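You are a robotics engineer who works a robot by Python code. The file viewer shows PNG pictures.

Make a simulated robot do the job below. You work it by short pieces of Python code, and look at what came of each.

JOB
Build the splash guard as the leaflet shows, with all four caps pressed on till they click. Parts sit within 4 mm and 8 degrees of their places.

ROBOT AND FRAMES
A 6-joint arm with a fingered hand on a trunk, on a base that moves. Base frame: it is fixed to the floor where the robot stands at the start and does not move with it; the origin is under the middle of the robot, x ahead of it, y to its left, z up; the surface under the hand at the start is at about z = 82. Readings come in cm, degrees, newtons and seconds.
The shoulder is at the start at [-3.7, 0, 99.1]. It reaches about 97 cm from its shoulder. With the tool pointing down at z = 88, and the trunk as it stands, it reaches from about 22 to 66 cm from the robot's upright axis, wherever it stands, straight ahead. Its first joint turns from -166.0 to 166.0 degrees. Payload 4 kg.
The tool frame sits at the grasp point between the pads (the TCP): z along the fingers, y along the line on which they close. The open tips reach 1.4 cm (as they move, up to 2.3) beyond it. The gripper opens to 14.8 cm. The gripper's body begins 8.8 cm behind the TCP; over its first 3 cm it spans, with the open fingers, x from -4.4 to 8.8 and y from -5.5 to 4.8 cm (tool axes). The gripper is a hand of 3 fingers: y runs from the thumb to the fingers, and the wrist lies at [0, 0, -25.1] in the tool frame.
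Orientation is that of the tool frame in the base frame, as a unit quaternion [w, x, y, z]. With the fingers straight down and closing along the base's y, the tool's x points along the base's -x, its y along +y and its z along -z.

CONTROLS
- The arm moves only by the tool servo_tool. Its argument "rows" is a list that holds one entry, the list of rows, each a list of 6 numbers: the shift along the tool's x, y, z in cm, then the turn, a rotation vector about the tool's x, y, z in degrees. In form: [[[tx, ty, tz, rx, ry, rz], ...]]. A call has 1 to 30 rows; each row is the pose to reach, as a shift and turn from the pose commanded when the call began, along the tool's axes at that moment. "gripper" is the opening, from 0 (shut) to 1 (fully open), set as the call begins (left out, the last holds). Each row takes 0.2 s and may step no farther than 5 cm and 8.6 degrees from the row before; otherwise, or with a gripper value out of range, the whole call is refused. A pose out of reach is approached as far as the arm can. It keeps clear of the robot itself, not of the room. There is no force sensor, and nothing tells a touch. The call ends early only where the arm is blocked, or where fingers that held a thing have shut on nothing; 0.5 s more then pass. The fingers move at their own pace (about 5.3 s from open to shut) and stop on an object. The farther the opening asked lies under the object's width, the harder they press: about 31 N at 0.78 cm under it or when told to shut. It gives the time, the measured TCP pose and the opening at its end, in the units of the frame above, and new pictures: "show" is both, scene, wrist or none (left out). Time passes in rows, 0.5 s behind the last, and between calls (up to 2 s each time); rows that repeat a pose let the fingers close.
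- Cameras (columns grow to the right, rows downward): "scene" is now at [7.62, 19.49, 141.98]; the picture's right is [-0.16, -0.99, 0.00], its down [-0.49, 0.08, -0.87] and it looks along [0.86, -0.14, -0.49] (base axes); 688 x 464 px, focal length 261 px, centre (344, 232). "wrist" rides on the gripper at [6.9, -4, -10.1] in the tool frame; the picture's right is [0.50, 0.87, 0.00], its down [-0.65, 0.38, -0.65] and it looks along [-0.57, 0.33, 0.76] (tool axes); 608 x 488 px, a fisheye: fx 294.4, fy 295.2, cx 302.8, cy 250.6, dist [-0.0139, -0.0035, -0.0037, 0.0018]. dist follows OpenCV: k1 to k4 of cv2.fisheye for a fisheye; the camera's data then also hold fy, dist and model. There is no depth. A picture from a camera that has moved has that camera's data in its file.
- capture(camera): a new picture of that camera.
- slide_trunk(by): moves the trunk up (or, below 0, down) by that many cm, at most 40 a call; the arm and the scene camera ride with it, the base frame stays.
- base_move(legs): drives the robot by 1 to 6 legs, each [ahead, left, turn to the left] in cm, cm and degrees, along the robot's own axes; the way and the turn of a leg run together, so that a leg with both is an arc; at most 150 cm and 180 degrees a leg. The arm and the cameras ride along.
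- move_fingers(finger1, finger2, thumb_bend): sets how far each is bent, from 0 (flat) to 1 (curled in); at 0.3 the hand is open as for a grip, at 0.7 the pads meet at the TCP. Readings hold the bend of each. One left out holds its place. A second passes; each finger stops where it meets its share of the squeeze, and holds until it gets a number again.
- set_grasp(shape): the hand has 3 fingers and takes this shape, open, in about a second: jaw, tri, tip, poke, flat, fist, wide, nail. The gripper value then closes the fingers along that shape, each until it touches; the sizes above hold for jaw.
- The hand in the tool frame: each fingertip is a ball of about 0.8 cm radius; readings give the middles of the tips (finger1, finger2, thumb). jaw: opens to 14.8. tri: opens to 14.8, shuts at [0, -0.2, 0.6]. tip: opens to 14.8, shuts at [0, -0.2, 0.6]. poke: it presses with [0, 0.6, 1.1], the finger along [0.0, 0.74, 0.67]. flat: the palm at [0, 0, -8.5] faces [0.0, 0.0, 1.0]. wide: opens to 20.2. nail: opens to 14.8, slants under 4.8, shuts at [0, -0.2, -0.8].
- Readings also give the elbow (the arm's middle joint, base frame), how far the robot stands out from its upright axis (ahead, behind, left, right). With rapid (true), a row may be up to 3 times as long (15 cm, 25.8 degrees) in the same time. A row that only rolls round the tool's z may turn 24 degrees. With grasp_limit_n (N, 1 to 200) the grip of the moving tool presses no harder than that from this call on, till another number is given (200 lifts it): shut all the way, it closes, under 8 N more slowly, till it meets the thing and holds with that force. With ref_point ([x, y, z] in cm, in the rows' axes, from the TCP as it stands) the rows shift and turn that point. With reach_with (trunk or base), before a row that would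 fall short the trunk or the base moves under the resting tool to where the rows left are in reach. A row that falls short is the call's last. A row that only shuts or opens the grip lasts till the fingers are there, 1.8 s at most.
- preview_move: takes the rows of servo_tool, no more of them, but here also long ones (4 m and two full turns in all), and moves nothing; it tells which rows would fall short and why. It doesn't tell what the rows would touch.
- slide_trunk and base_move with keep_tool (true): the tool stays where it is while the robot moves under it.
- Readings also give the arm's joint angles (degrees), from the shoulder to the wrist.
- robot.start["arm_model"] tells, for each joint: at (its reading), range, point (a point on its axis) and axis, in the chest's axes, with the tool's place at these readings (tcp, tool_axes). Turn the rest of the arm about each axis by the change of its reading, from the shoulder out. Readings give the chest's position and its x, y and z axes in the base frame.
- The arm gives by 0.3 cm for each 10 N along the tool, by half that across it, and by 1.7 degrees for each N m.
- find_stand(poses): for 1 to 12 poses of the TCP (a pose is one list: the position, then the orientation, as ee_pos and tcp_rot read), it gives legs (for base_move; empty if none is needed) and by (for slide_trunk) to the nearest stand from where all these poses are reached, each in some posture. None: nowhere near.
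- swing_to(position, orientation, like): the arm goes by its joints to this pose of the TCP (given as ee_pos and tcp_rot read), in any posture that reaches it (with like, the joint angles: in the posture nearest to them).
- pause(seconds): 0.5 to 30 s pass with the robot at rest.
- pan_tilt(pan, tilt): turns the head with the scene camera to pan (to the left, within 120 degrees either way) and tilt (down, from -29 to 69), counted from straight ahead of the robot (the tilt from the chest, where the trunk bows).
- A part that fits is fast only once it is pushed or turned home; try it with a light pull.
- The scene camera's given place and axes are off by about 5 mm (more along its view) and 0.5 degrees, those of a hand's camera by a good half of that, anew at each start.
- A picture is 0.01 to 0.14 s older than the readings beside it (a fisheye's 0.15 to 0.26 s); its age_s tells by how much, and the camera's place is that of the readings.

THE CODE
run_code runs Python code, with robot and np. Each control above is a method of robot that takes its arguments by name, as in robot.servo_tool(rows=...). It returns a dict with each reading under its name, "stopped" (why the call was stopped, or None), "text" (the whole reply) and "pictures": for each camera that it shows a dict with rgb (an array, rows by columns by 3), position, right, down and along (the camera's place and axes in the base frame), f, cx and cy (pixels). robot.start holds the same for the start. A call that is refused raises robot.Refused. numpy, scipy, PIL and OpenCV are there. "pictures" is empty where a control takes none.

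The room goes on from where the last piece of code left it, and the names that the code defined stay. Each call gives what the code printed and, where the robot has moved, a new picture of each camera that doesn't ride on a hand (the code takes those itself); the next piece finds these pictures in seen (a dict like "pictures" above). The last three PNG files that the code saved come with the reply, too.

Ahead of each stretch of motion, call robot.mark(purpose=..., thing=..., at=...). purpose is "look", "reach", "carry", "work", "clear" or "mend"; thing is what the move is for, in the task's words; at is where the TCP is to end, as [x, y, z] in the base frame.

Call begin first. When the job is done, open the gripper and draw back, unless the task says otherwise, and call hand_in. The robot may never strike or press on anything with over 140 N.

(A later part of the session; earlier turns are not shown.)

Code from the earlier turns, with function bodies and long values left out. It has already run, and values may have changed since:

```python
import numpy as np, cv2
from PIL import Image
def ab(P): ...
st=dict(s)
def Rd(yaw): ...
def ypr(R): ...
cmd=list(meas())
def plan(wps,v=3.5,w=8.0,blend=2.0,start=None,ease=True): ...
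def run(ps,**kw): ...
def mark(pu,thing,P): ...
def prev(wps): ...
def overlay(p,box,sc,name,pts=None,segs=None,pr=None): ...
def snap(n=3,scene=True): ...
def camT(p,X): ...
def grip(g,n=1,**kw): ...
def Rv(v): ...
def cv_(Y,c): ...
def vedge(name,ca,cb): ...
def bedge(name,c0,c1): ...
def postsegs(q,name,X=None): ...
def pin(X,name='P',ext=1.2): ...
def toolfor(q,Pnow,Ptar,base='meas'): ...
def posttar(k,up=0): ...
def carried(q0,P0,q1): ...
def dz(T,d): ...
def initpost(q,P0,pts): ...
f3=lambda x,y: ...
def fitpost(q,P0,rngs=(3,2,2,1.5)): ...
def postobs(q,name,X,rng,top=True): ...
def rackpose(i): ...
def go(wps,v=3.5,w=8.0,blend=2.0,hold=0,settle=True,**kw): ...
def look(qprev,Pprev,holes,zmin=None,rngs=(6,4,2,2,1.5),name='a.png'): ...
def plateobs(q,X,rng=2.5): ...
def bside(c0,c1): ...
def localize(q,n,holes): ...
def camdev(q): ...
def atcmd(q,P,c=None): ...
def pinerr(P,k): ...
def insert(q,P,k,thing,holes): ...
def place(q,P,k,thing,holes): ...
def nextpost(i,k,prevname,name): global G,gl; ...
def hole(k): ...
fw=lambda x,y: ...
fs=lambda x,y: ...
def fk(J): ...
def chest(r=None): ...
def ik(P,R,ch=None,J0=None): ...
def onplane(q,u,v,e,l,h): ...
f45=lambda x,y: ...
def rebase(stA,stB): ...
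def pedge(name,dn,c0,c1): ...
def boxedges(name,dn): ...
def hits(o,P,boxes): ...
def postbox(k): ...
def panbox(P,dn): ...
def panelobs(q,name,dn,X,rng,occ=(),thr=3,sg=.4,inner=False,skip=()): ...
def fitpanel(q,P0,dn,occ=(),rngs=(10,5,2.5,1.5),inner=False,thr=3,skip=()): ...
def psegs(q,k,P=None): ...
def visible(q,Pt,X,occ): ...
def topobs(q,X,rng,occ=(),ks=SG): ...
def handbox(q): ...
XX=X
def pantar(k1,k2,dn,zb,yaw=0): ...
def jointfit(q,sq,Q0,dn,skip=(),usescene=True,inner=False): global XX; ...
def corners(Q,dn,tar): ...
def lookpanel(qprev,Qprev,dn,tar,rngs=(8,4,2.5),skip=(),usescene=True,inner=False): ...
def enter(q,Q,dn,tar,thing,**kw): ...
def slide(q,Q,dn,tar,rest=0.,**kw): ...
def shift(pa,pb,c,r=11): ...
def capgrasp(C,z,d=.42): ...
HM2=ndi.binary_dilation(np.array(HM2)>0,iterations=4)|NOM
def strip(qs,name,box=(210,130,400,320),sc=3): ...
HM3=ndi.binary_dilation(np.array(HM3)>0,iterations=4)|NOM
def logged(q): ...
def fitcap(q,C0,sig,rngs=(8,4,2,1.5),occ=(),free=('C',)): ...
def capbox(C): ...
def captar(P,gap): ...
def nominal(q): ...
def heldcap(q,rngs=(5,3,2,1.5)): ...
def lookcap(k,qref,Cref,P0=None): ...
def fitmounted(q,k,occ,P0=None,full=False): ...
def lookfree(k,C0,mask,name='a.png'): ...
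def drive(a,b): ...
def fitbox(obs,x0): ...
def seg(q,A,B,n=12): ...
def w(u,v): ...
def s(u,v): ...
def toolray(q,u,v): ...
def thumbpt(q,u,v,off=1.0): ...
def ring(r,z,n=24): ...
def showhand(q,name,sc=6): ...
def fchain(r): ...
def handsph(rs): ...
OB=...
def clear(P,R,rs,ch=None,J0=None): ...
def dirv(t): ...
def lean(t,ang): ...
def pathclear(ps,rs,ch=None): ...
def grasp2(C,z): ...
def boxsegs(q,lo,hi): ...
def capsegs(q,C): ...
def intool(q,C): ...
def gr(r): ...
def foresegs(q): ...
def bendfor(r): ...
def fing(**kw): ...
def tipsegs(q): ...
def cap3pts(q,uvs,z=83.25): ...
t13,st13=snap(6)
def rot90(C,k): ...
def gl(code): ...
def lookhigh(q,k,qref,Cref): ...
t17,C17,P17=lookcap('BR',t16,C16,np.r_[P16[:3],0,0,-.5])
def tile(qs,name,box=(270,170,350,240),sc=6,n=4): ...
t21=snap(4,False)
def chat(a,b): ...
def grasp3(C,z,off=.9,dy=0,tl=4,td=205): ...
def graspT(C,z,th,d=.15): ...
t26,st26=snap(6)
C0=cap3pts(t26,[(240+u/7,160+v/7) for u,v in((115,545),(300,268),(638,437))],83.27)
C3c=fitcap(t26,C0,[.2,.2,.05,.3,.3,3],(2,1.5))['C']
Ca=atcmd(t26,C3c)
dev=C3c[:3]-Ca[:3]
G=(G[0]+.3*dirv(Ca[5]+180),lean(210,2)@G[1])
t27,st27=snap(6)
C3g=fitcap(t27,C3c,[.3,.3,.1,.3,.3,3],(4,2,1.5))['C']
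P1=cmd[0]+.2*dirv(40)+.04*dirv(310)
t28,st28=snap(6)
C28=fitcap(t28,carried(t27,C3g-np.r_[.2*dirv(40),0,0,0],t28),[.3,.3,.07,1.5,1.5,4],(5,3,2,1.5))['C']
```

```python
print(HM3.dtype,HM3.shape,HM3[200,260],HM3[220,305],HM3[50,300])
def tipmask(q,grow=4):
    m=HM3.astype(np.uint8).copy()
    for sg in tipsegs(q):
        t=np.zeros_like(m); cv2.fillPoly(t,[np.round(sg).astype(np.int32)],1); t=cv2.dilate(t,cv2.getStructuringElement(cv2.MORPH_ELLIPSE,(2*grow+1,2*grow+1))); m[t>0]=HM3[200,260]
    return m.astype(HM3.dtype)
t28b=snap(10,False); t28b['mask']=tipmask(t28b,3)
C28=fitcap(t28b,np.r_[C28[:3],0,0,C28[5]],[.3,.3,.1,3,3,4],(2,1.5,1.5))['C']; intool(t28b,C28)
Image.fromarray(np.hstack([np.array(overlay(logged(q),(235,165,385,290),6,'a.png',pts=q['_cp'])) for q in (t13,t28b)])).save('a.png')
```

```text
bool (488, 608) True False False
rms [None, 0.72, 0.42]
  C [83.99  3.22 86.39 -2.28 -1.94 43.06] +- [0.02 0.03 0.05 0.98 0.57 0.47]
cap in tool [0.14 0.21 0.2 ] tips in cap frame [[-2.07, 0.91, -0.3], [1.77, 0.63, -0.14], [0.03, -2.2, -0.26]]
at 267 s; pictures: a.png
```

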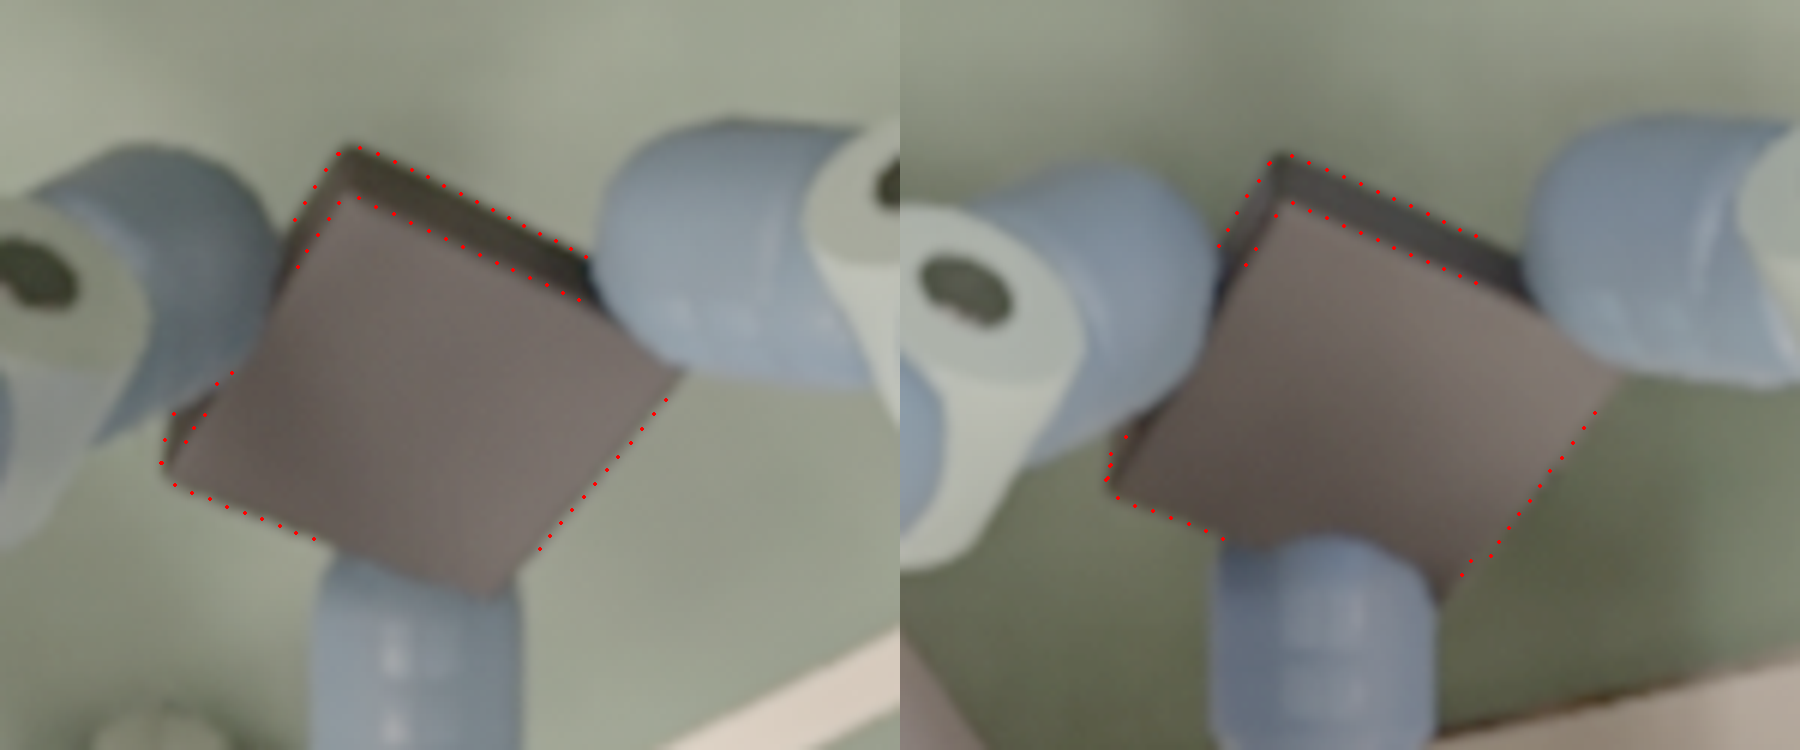

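```python
qref3=t28b; Cref3=rot90(np.r_[C28[:3],-1.8,-1.7,C28[5]],-2); print(Cref3,ypr(Rv(Cref3[3:])@Rd(0)))
for k_ in(-1,1,2):
    Cref3=rot90(np.r_[C28[:3],-1.8,-1.7,C28[5]],k_); TB=toolfor(qref3,atcmd(qref3,Cref3),captar(XX['TFR'],1.0),'cmd'); print(k_,TB[0],ypr(TB[1]))
    if abs(ypr(TB[1])[0]+90)<20: break
rb=ab([*st['robot x, y, heading'][:2],0])
for sa,sb in((16,56),(16,62),(14,62),(18,66)):
    Ee=TB[0]-[sa-rb[0],sb-rb[1],0]; Ee[2]=107
    wps=[((82,2,97),Rd(38)),((79.5,2.5,106),Rd(20)),((70,16,108.5),Rd(-25)),(Ee,TB[1])]
    pathclear(plan(wps,3.5,8,3),2.5); prev(wps+[(Ee-[0,0,8],TB[1])])
```

```text
[  83.99    3.22   86.39    2.13   -2.26 -136.91] [-136.95   -2.19   -1.03]
-1 [ 44.4   88.99 100.12] [88.09  1.8   1.05]
1 [ 43.95  88.73 100.12] [-91.91  -1.8   -1.05]
23 rows {'tall': (6.19, 'cam', 3), 'mid': (6.45, 'f1k', 3), 'short': (23.39, 'cam', 0), 'trough': (15.51, 'f1k', 0), 'wall': (2.48, 'wrist', 0), 'leaf': (1.83, 'f2k', 0)} J [-55.0, 4.0, 0.0, 90.0, -12.0, 79.0, 58.0] ikerr 0.0
every row is in reach
fingertips at the last pose, as now bent (base frame): [[65.4, 26.4, 98.3], [63.7, 23.0, 98.4], [61.8, 25.6, 98.3]]
22 rows {'tall': (6.22, 'cam', 3), 'mid': (6.44, 'f1k', 3), 'short': (23.39, 'cam', 0), 'trough': (15.51, 'f1k', 0), 'wall': (2.47, 'wrist', 0), 'leaf': (1.82, 'f2k', 0)} J [-49.0, -3.0, 0.0, 98.0, -11.0, 77.0, 52.0] ikerr 0.0
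every row is in reach
fingertips at the last pose, as now bent (base frame): [[63.2, 20.8, 98.3], [61.4, 17.4, 98.4], [59.5, 20.0, 98.3]]
22 rows {'tall': (6.26, 'cam', 3), 'mid': (6.43, 'f1k', 3), 'short': (23.39, 'cam', 0), 'trough': (15.51, 'f1k', 0), 'wall': (2.47, 'wrist', 0), 'leaf': (1.82, 'f2k', 0)} J [-47.0, -1.0, 0.0, 95.0, -11.0, 78.0, 50.0] ikerr 0.0
every row is in reach
fingertips at the last pose, as now bent (base frame): [[65.0, 20.1, 98.3], [63.3, 16.7, 98.4], [61.4, 19.3, 98.3]]
22 rows {'tall': (6.27, 'cam', 3), 'mid': (6.43, 'f1k', 3), 'short': (23.39, 'cam', 0), 'trough': (15.51, 'f1k', 0), 'wall': (2.47, 'wrist', 0), 'leaf': (1.82, 'f2k', 0)} J [-47.0, -10.0, 0.0, 105.0, -11.0, 76.0, 50.0] ikerr 0.0
every row is in reach
fingertips at the last pose, as now bent (base frame): [[59.8, 17.9, 98.3], [58.1, 14.5, 98.4], [56.2, 17.1, 98.3]]
at 267 s; pictures: scene
```

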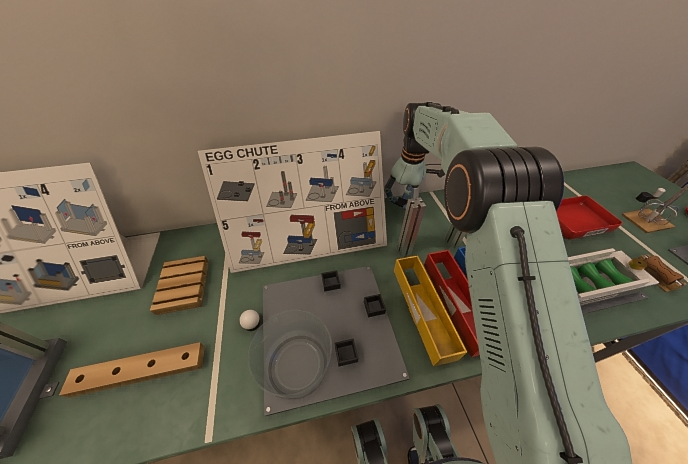

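```python
def headgap(J):
    ch_=chest(); pts=ch_[0]+fk(np.array(J,float))[2]@ch_[1].T; o=camT(st28,XX)[0]
    return min(np.linalg.norm(np.linspace(pts[i],pts[i+1],30)-o,axis=1).min() for i in(3,4)).round(1)
print('before',headgap([-38.5,8.7,0,81,-9.9,80,39.7]))
for sa,sb in((12,62),(12,66),(12,69),(12,72)):
    Ee=TB[0]-[sa-rb[0],sb-rb[1],0]; Ee[2]=106.5; J=ik(Ee,TB[1],J0=[-40,0,0,90,-10,80,40])[0]; print(sa,sb,J,headgap(J))
    if headgap(J)>=headgap([-38.5,8.7,0,81,-9.9,80,39.7]): break
wps=[((82,2,97),Rd(38)),((79.5,2.5,106),Rd(20)),((70,16,108.5),Rd(-25)),(Ee,TB[1])]
pathclear(plan(wps,3.5,8,3),2.5)
go(wps,3.5,8,3,settle=False,grasp_limit_n=8)
t29,st29=snap(3)
if st['grip_width']>2.6 and not st['stopped']: drive(sa,sb)
t30,st30=snap(6)
overlay(st29,(330,130,540,280),5,'b.png',segs=boxsegs(st29,*OB['tall'])+boxsegs(st29,*OB['mid']))
overlay(t30,(0,0,608,488),2,'a.png',segs=capsegs(t30,carried(qref3,Cref3,t30))+psegs(t30,'FR',XX['TFR']))
```

```text
before 13.6
12 62 [-45.   1.   0.  93. -10.  77.  48.] 11.7
12 66 [-40.  -3.   0.  97. -10.  76.  43.] 13.0
12 69 [-37.  -6.   0. 100.  -9.  76.  40.] 13.7
21 rows {'tall': (6.21, 'cam', 3), 'mid': (6.44, 'f1k', 3), 'short': (23.39, 'cam', 0), 'trough': (15.51, 'f1k', 0), 'wall': (2.48, 'wrist', 0), 'leaf': (1.82, 'f2k', 0)} J [-37.0, -6.0, 0.0, 100.0, -9.0, 76.0, 40.0] ikerr 0.0
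t 271.3 tcp [ 53.57  33.86 106.13] ypr [-92.2   -1.94  -1.23] | err [-0.26 -0.06 -0.37] [-0.29 -0.14 -0.17] | w 2.95 tips [[2.11, 1.33, 0.51], [-2.01, 1.1, 0.62], [0.02, -1.96, 0.47]] J [-36.7, -6.0, 0.0, 101.0, -9.3, 75.1, 40.1] trunk [-14.0, 17.7] stop None
None [11.12 67.98  0.  ] -21.3
cmd [ 43.54  87.94 106.5 ] [-90.9   -1.82  -1.02] meas [ 43.49  87.99 106.1 ] [-90.96  -1.76  -1.07]
at 277 s; pictures: scene, b.png, a.png
```

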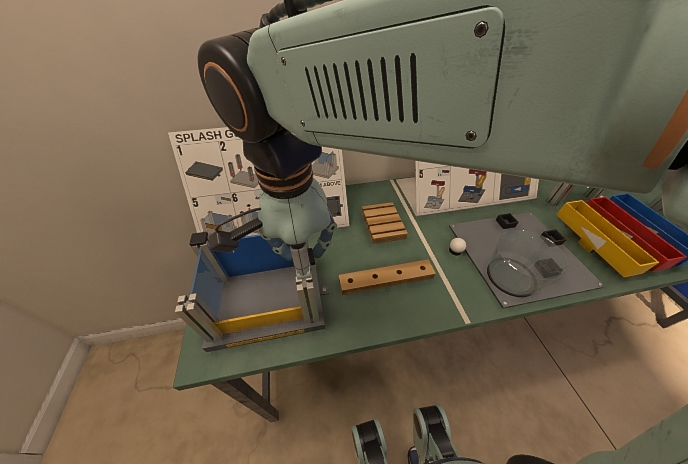

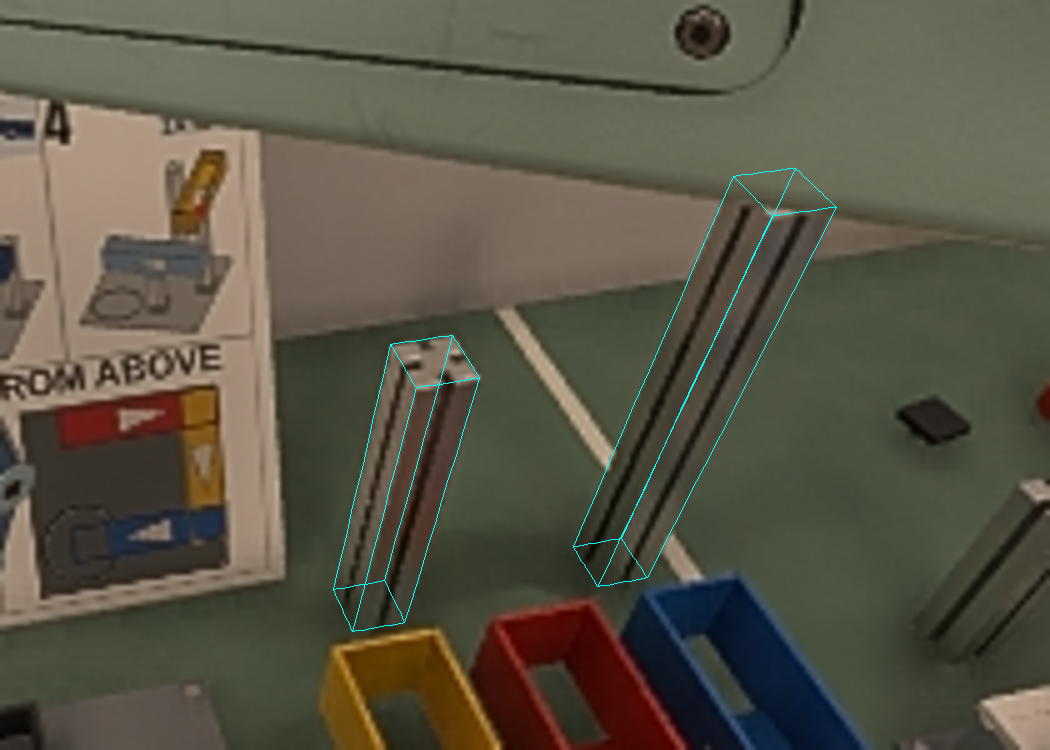

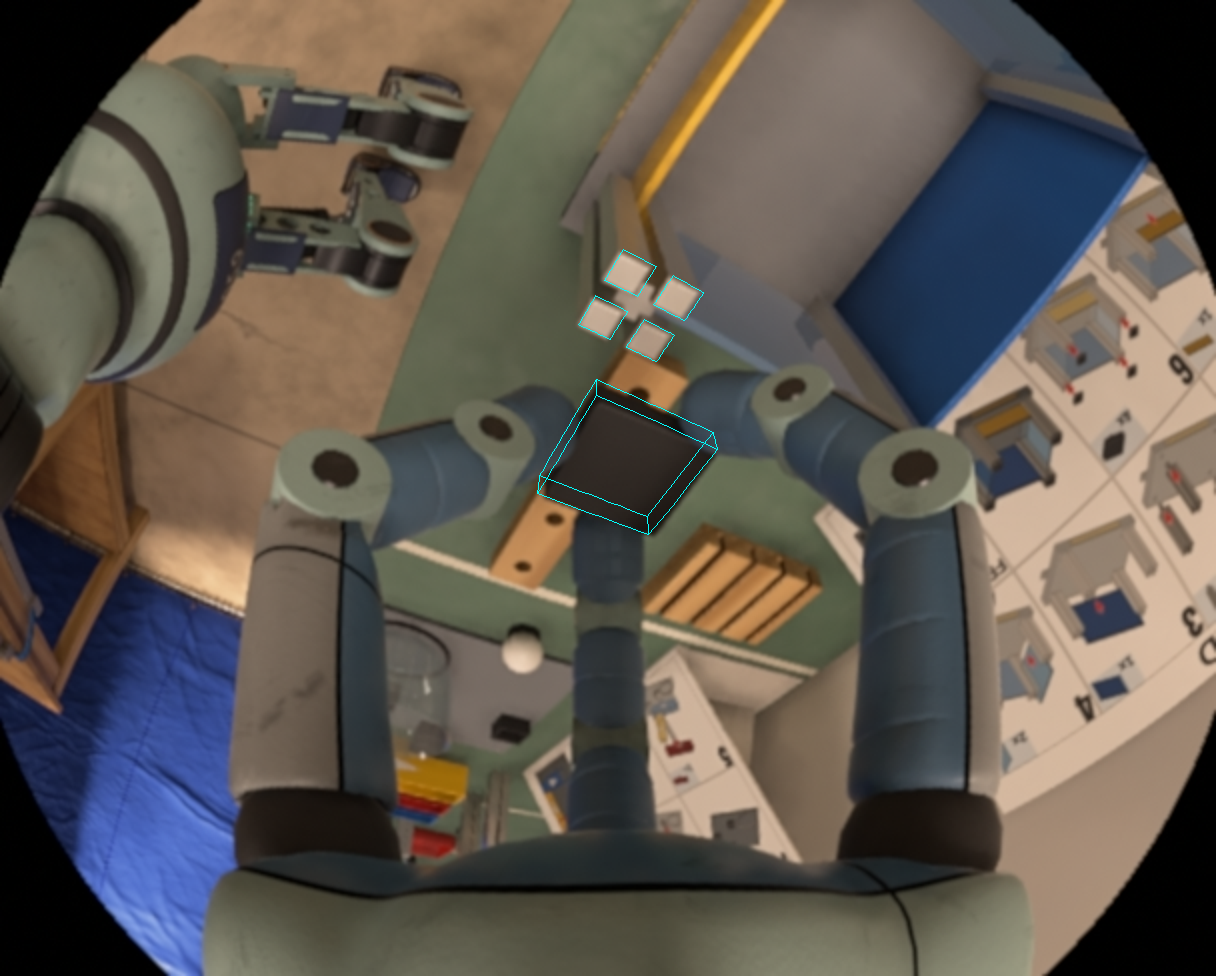

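```python
HM3o=HM3.copy(); HM3=tipmask(t30,3)
t29['mask']=HM3; C29=fitcap(t29,carried(qref3,Cref3,t29),[.3,.3,.1,3,3,4],(4,2,1.5))['C']; print('t29->t30',carried(t29,C29,t30))
t30['mask']=HM3; C30=fitcap(t30,carried(qref3,Cref3,t30),[.3,.3,.1,3,3,4],(4,2,1.5))['C']
C30,P30=lookhigh(t30,'FR',t30,C30)
overlay(logged(t29),(235,155,385,305),6,'b.png',pts=t29['_cp'],segs=capsegs(t29,C29))
```

```text
rms [None, 0.35, 0.53]
  C [ 54.12  33.66 105.86  -0.97  -0.84   3.61] +- [0.02 0.03 0.05 0.67 0.77 0.38]
t29->t30 [ 43.9   87.84 105.82  -0.87  -0.79   4.73]
rms [None, 0.52, 0.44]
  C [ 43.89  87.9  105.82   0.51  -0.17   3.49] +- [0.02 0.04 0.05 0.65 0.8  0.4 ]
[] [2, 10, 35] n [-0.01  0.06 -0.07  0.07  0.01 -0.  ]
rigid [ 43.89  87.9  105.82   0.51  -0.17   3.49]
rms [None, 0.52, 0.42]
  C [ 43.87  87.97 105.75   0.61  -0.12   3.52] +- [0.02 0.03 0.04 0.53 0.63 0.4 ]
rms [None, 0.84, 2.55]
  P [44.13 88.79 98.08  0.37  0.08  1.4 ] +- [0.02 0.03 0.08 0.27 0.26 0.29]
cap in tool [0.07 0.35 0.28] tips in cap frame [[1.08, 2.1, -0.22], [0.52, -2.1, -0.07], [-2.14, 0.09, -0.22]]
camdev [-0.03 -0.03 -0.48 -0.07 -0.11 -0.08]
at 277 s; pictures: a.png, b.png
```

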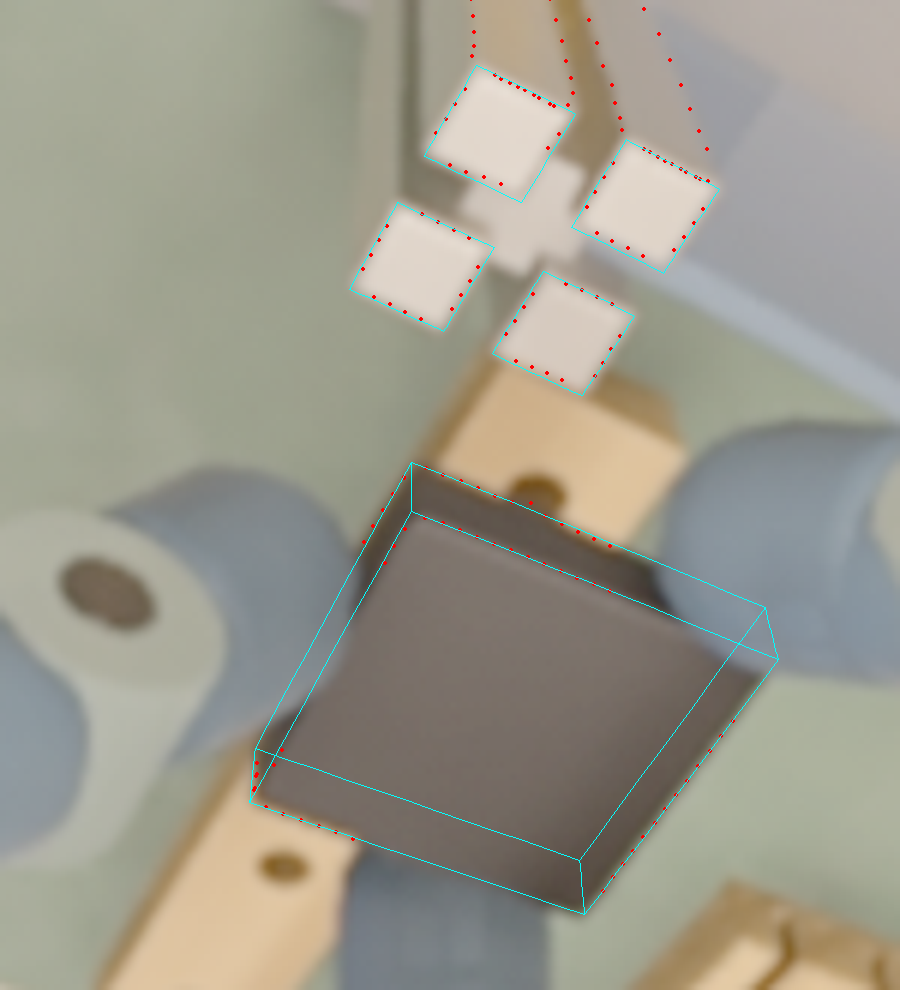

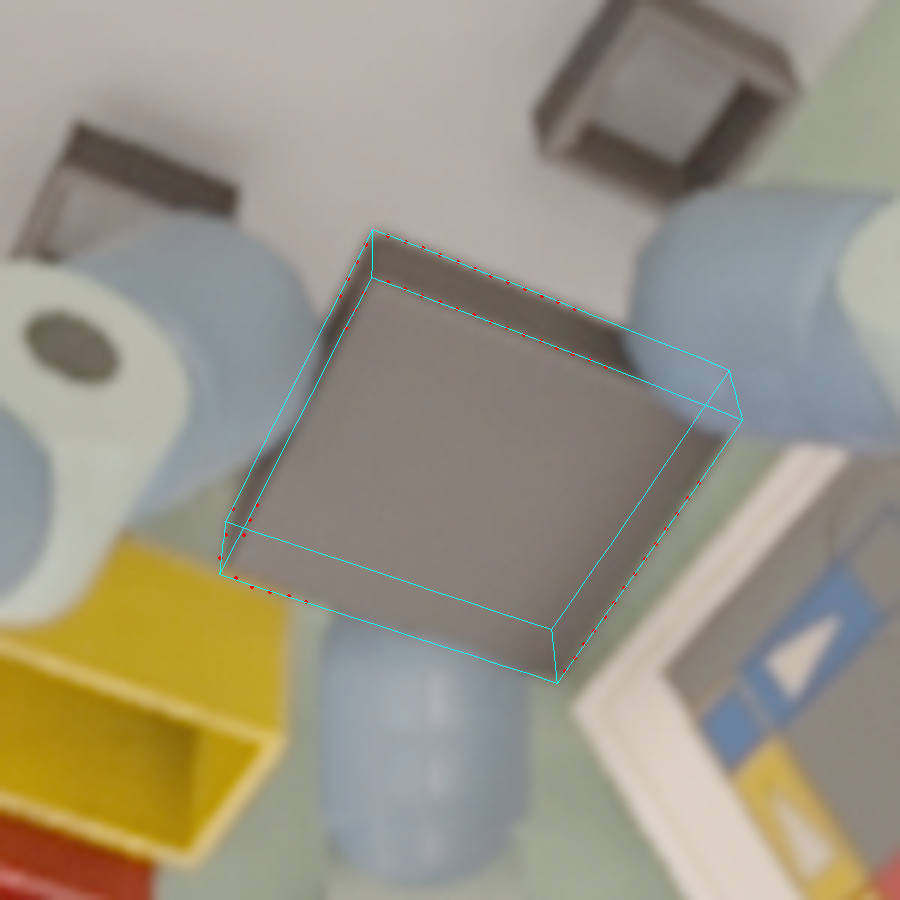

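```python
def atz(q,P,z):
    o=camT(q,XX)[0]; return np.r_[o+(P[:3]-o)*(z-o[2])/(P[2]-o[2]),P[3:]]
C30[3:6]=[0.1,-.35,3.6]; P30b=atz(t30,P30,98.27); P30b[5]=1.0
TB=toolfor(t30,atcmd(t30,C30),captar(atcmd(t30,P30b),1.0),'cmd'); print(P30b,TB[0],ypr(TB[1]))
go([(TB[0]+[0,0,2],TB[1]),TB],2.0,hold=1)
t31,C31,P31=lookcap('FR',t30,C30,np.r_[P30b[:3],0,0,1.0]); print(camdev(t31))
```

```text
[44.08 88.86 98.27  0.37  0.08  1.  ] [ 43.73  88.86 100.63] [-93.49  -1.52  -1.27]
t 278.1 tcp [ 43.54  88.96 100.31] ypr [-93.44  -1.77  -1.27] | err [-0.19  0.1  -0.32] [ 0.05 -0.25 -0.  ] | w 3.06 tips [[2.25, 1.26, 0.47], [-1.83, 1.02, 0.44], [0.0, -1.79, 0.44]] J [-36.6, -2.9, 0.0, 107.1, -9.8, 66.2, 43.9] trunk [-14.0, 17.7] stop None
[] [2, 12, 33] n [ 0.05  0.04 -0.05  0.05 -0.04 -0.95]
rigid [ 44.01  88.98 100.11  -0.06  -0.28   0.18]
rms [None, 0.69, 0.4]
  C [ 44.    89.04 100.17   0.01   0.17   1.19] +- [0.02 0.03 0.04 0.56 0.69 0.43]
rms [None, 0.62, 0.43]
  P [44.16 88.81 98.29  0.21 -0.03  1.45] +- [0.02 0.02 0.04 0.32 0.21 0.49]
cap-post [-0.16  0.23  1.28  0.01  0.17 -0.25] rigid [-0.15  0.17  1.22 -0.06 -0.28 -1.27]
[-0.08  0.09 -0.24 -0.06 -0.28 -0.9 ]
at 278 s; pictures: scene, a.png
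```

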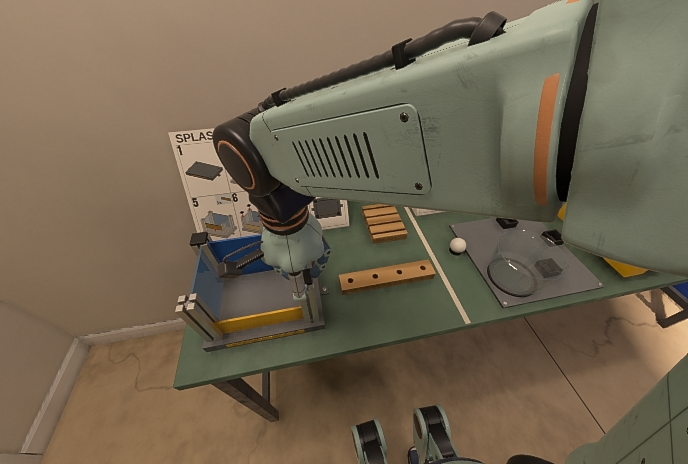

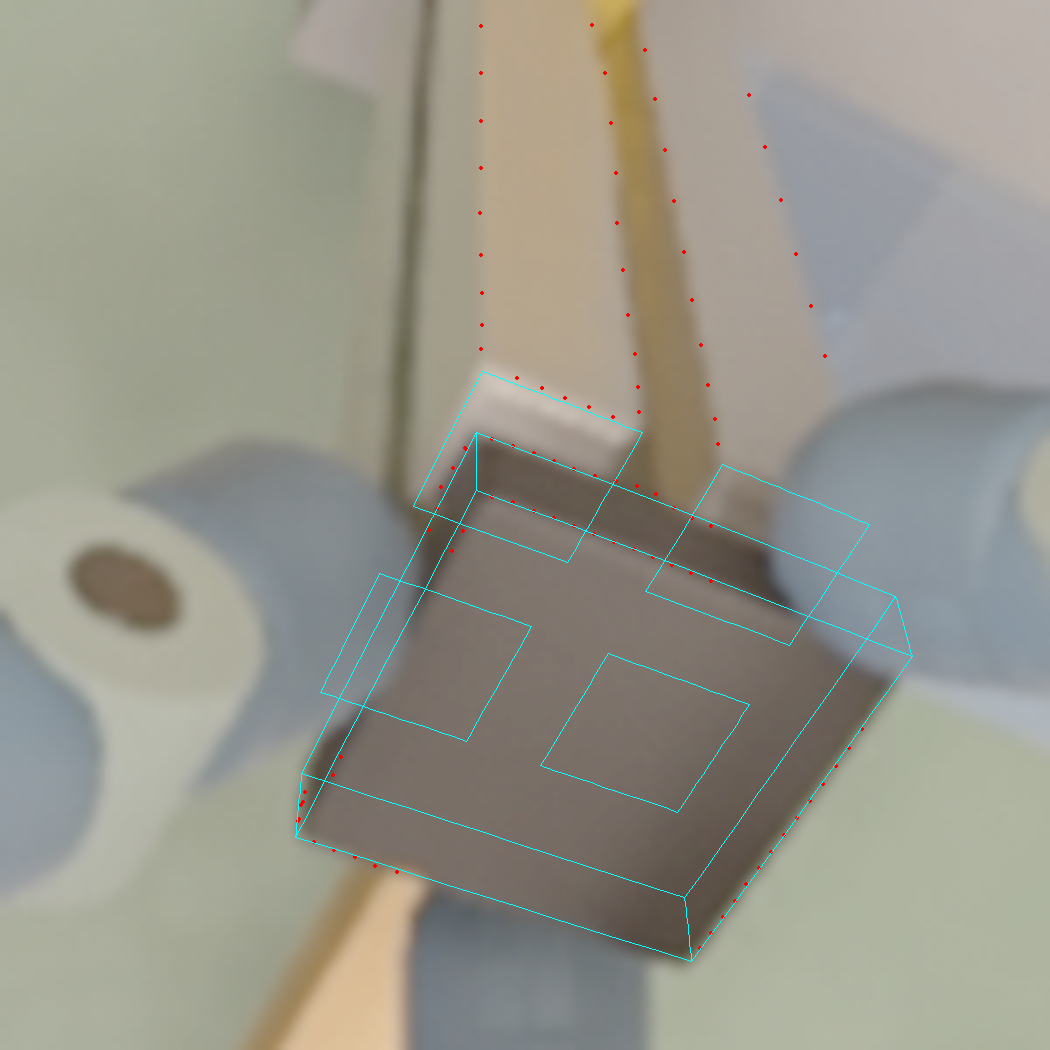

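```python
P1=cmd[0]+[.11,-.12,-.25]
run([(P1,cmd[1]),(P1+[0,0,-.1],cmd[1]),(P1+[0,0,-.35],cmd[1]),(P1+[0,0,-.65],cmd[1]),(P1+[0,0,-.8],cmd[1]),(P1+[0,0,-.8],cmd[1])])
t32,C32,P32=lookcap('FR',t31,C31,np.r_[P31[:3],0,0,1.0]); print(camdev(t32)); intool(t32,C32)
tile([t17,t21,t31,t32],'b.png',box=(270,130,350,240))
```

```text
t 279.4 tcp [43.77 88.78 99.36] ypr [-93.44  -1.77  -1.27] | err [-0.06  0.04 -0.22] [ 0.05 -0.25 -0.  ] | w 3.13 tips [[2.25, 1.26, 0.47], [-1.83, 1.02, 0.44], [0.0, -1.79, 0.44]] J [-36.0, -2.4, 0.0, 108.2, -9.7, 64.5, 43.5] trunk [-14.0, 17.7] stop None
[] [2, 11, 33] n [-0.11 -0.04  0.04 -0.04  0.07 -0.02]
rigid [44.16 88.78 98.97  0.04  0.28  2.09]
rms [None, 0.55, 0.32]
  C [44.2  88.72 98.97  0.17  1.    1.34] +- [0.02 0.03 0.04 0.54 0.62 0.38]
rms [None, 0.65, 0.13]
  P [44.12 88.81 98.29 -0.04  0.01  0.84] +- [0.02 0.02 0.04 0.29 0.2  0.47]
cap-post [ 0.08 -0.09  0.08  0.17  1.    0.5 ] rigid [ 0.04 -0.04  0.09  0.04  0.28  1.25]
[-0.03 -0.06 -0.39 -0.03 -0.17 -0.  ]
cap in tool [0.07 0.38 0.23] tips in cap frame [[1.07, 2.09, -0.24], [0.48, -1.96, -0.13], [-2.16, 0.1, -0.31]]
at 279 s; pictures: scene, a.png, b.png
```

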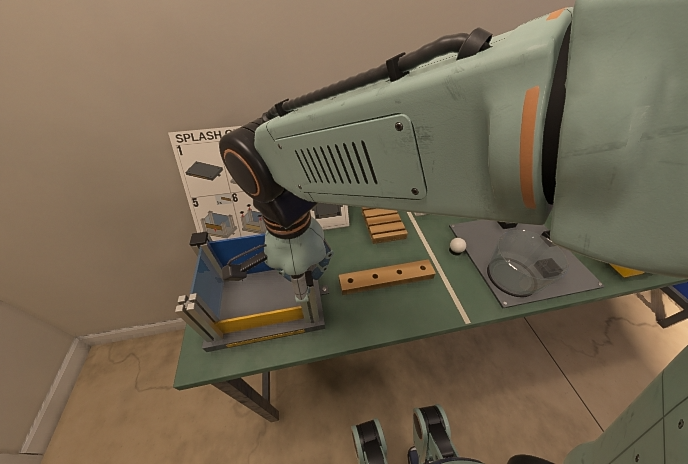

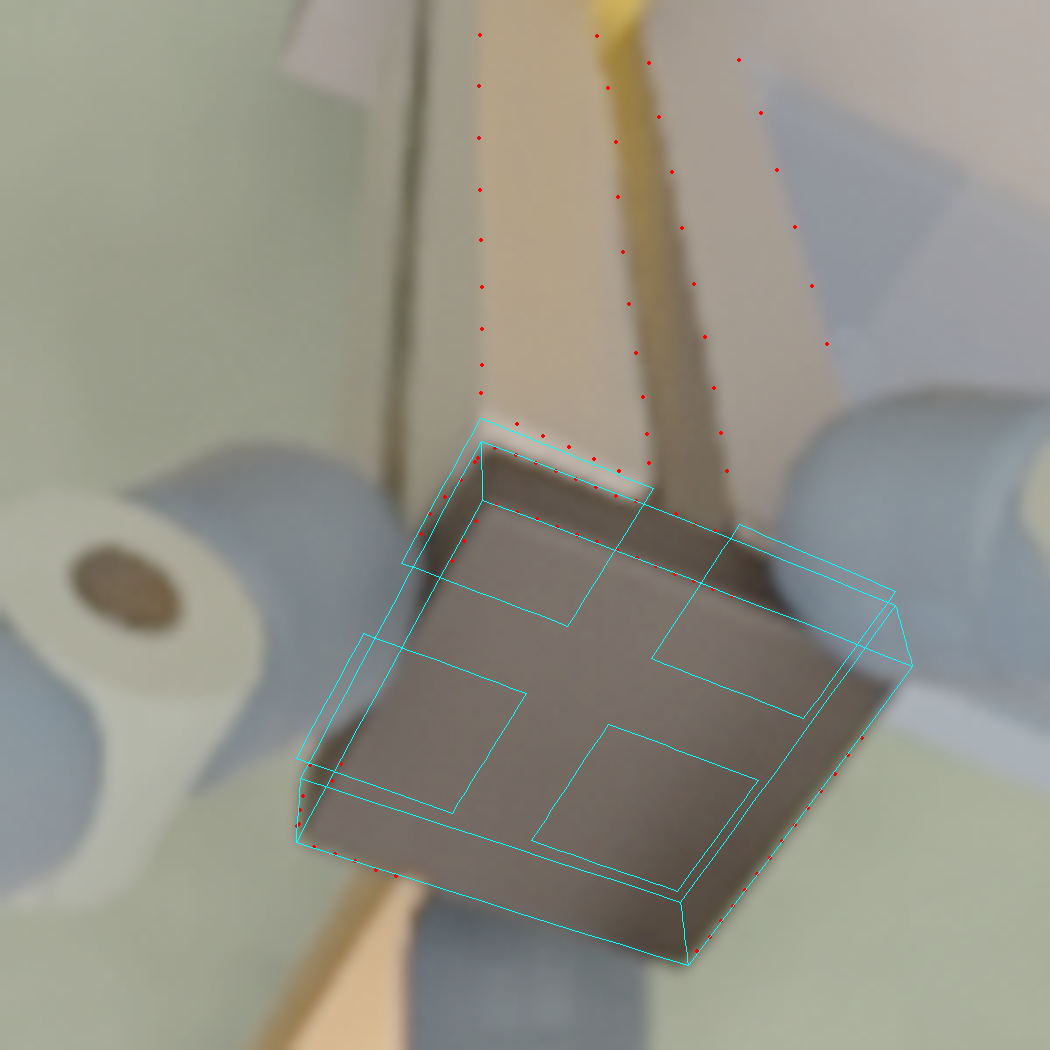

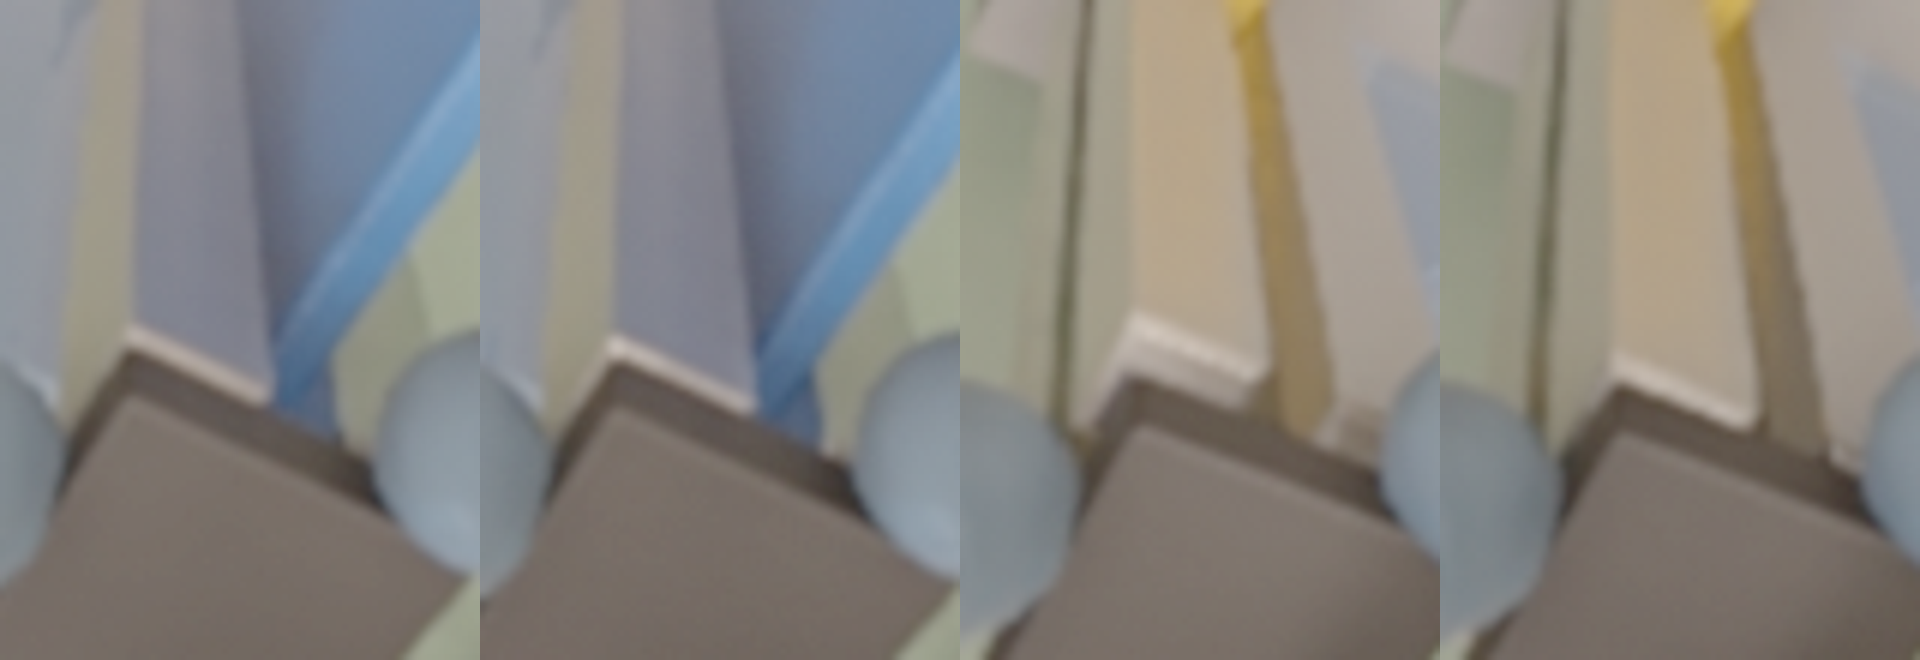

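```python
mark('work','third cap',cmd[0]-[0,0,.3])
Tseat=(cmd[0].copy(),cmd[1].copy())
go([(cmd[0]+[0,0,-1.1],None)],.3,hold=2,settle=False,grasp_limit_n=16)
t33=snap(4,False)
go([(Tseat[0]+[0,0,.6],None)],.45,hold=1,settle=False,grasp_limit_n=10)
t34,C34,P34=lookcap('FR',t32,C32,np.r_[P32[:2],P32[2]+.5,0,0,1.0]); print(camdev(t34)); intool(t34,C34)
tile([t31,t32,t33,t34],'b.png',box=(270,100,350,240))
```

```text
t 280.9 tcp [43.81 88.79 98.89] ypr [-93.54  -2.13  -0.97] | err [-0.02  0.05  0.41] [-0.04 -0.61  0.3 ] | w 3.23 tips [[2.13, 1.1, 0.41], [-1.89, 0.85, 0.37], [0.01, -1.63, 0.31]] J [-35.9, -2.3, 0.0, 108.9, -9.9, 63.4, 43.6] trunk [-14.0, 17.7] stop None
t 282.4 tcp [43.7  88.69 99.95] ypr [-93.44  -1.67  -1.21] | err [-0.14 -0.05 -0.23] [ 0.05 -0.15  0.06] | w 3.03 tips [[2.17, 1.14, 0.46], [-1.92, 0.74, 0.42], [0.03, -1.8, 0.32]] J [-36.1, -2.7, 0.0, 107.7, -9.7, 65.3, 43.5] trunk [-14.0, 17.7] stop None
[] [2, 11, 33] n [ 0.    0.04 -0.06  0.04  0.   -0.38]
rigid [44.21 88.7  99.43  0.28  0.96  0.95]
rms [None, 0.39, 0.25]
  C [44.15 88.69 99.42  0.72  1.16  0.01] +- [0.02 0.03 0.04 0.54 0.58 0.38]
rms [None, 0.59, 0.81]
  P [44.09 88.78 98.77 -0.05 -0.25 -0.27] +- [0.03 0.02 0.04 0.31 0.21 0.57]
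cap-post [ 0.07 -0.09  0.05  0.72  1.16  0.28] rigid [ 0.12 -0.08  0.06  0.28  0.96  1.21]
[-0.02 -0.08 -0.52  0.08 -0.22 -0.4 ]
cap in tool [0.06 0.33 0.24] tips in cap frame [[0.96, 2.04, -0.24], [0.28, -2.01, -0.1], [-2.12, 0.11, -0.19]]
at 282 s; pictures: scene, a.png, b.png
```

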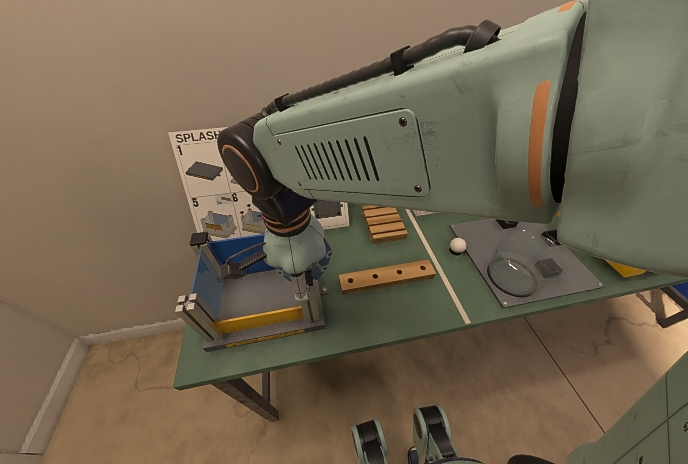

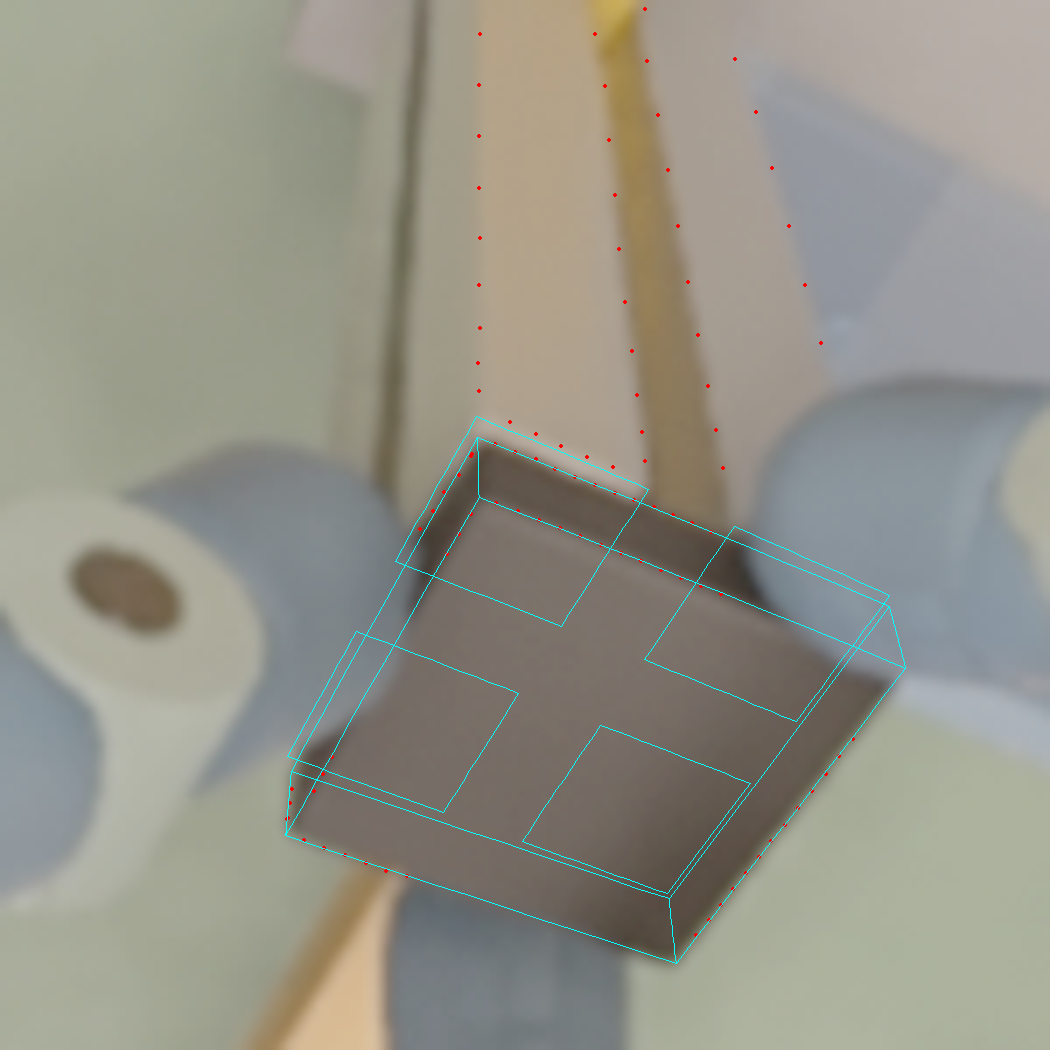

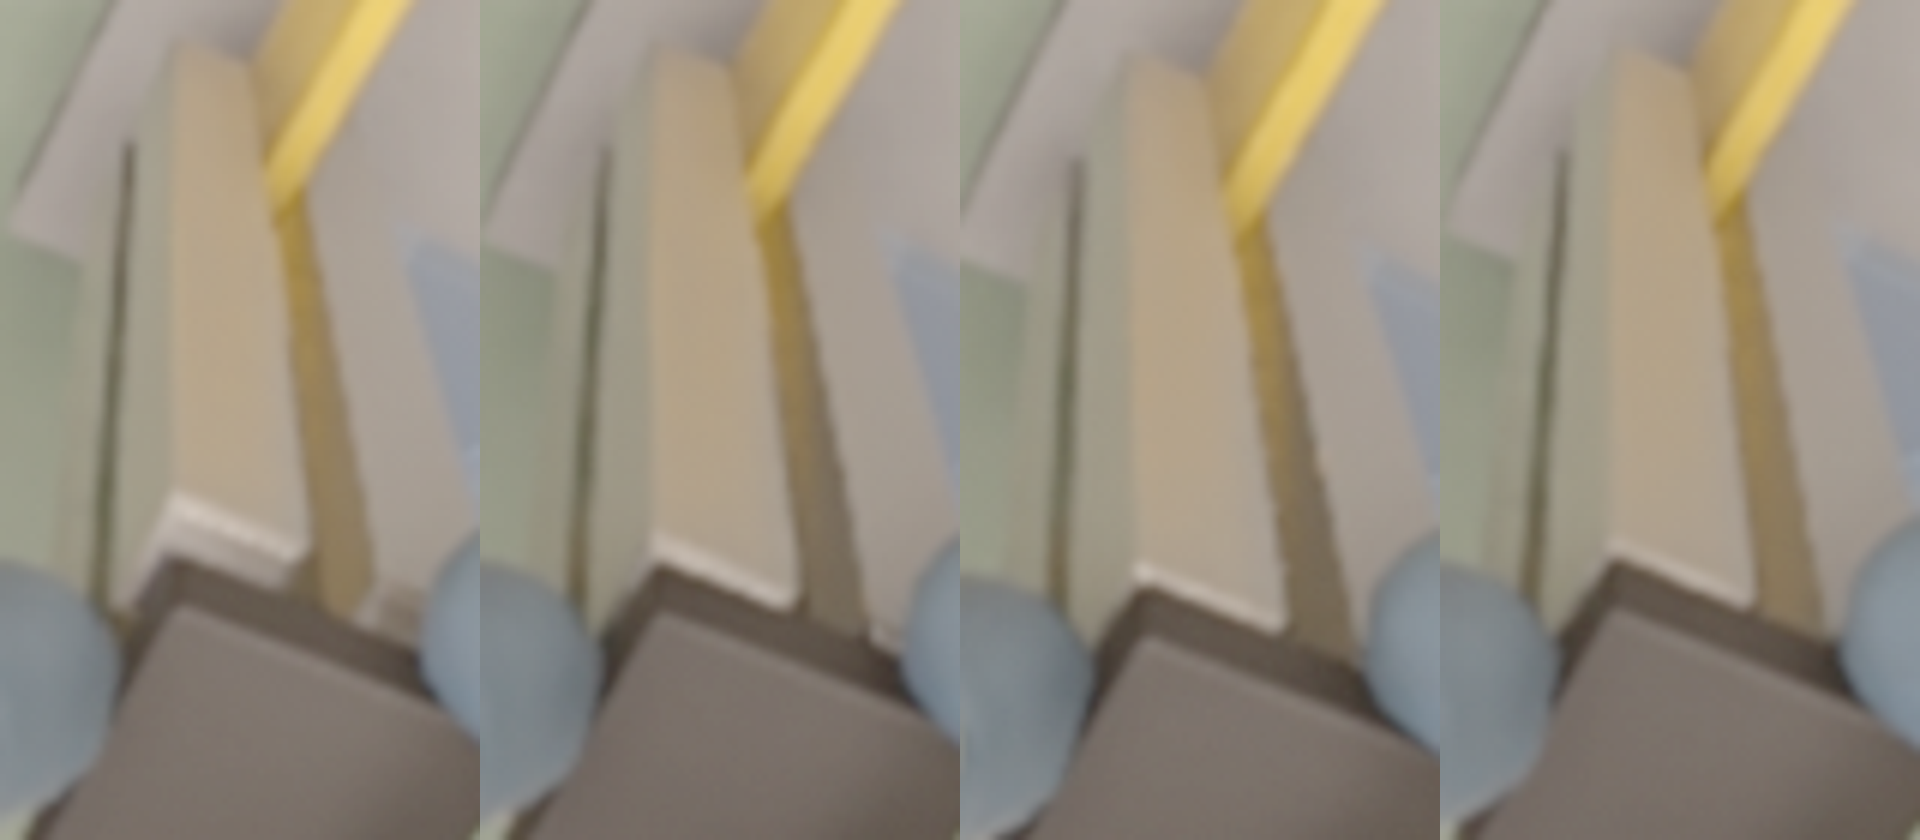

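```python
run([tuple(cmd)]*2,grasp_limit_n=3)
t35,C35,P35=lookcap('FR',t34,C34,np.r_[P34[:3],0,0,.5]); intool(t35,C35)
tile([t32,t34,t35],'b.png',box=(230,100,390,290),sc=4,n=3)
```

```text
t 283.2 tcp [43.71 88.69 99.95] ypr [-93.44  -1.67  -1.21] | err [-0.13 -0.04 -0.23] [ 0.05 -0.15  0.06] | w 3.29 tips [[2.3, 1.05, 0.53], [-2.0, 0.9, 0.53], [-0.02, -1.96, 0.35]] J [-36.1, -2.7, 0.0, 107.7, -9.7, 65.4, 43.5] trunk [-14.0, 17.7] stop None
[] [2, 12, 33] n [-0.03  0.02 -0.04  0.02  0.03 -0.03]
rigid [44.16 88.69 99.46  0.69  1.19  0.35]
rms [None, 0.44, 0.17]
  C [44.11 88.72 99.46  0.92  1.17  0.88] +- [0.02 0.03 0.04 0.53 0.59 0.4 ]
rms [None, 0.68, 0.21]
  P [44.05 88.79 98.76  0.14 -0.06  0.32] +- [0.02 0.02 0.04 0.3  0.2  0.47]
cap-post [ 0.06 -0.07  0.09  0.92  1.17  0.56] rigid [ 0.11 -0.1   0.1   0.69  1.19  0.03]
cap in tool [0.09 0.27 0.24] tips in cap frame [[0.96, 2.13, -0.33], [0.48, -2.14, -0.19], [-2.23, 0.05, -0.23]]
at 283 s; pictures: scene, a.png, b.png
```

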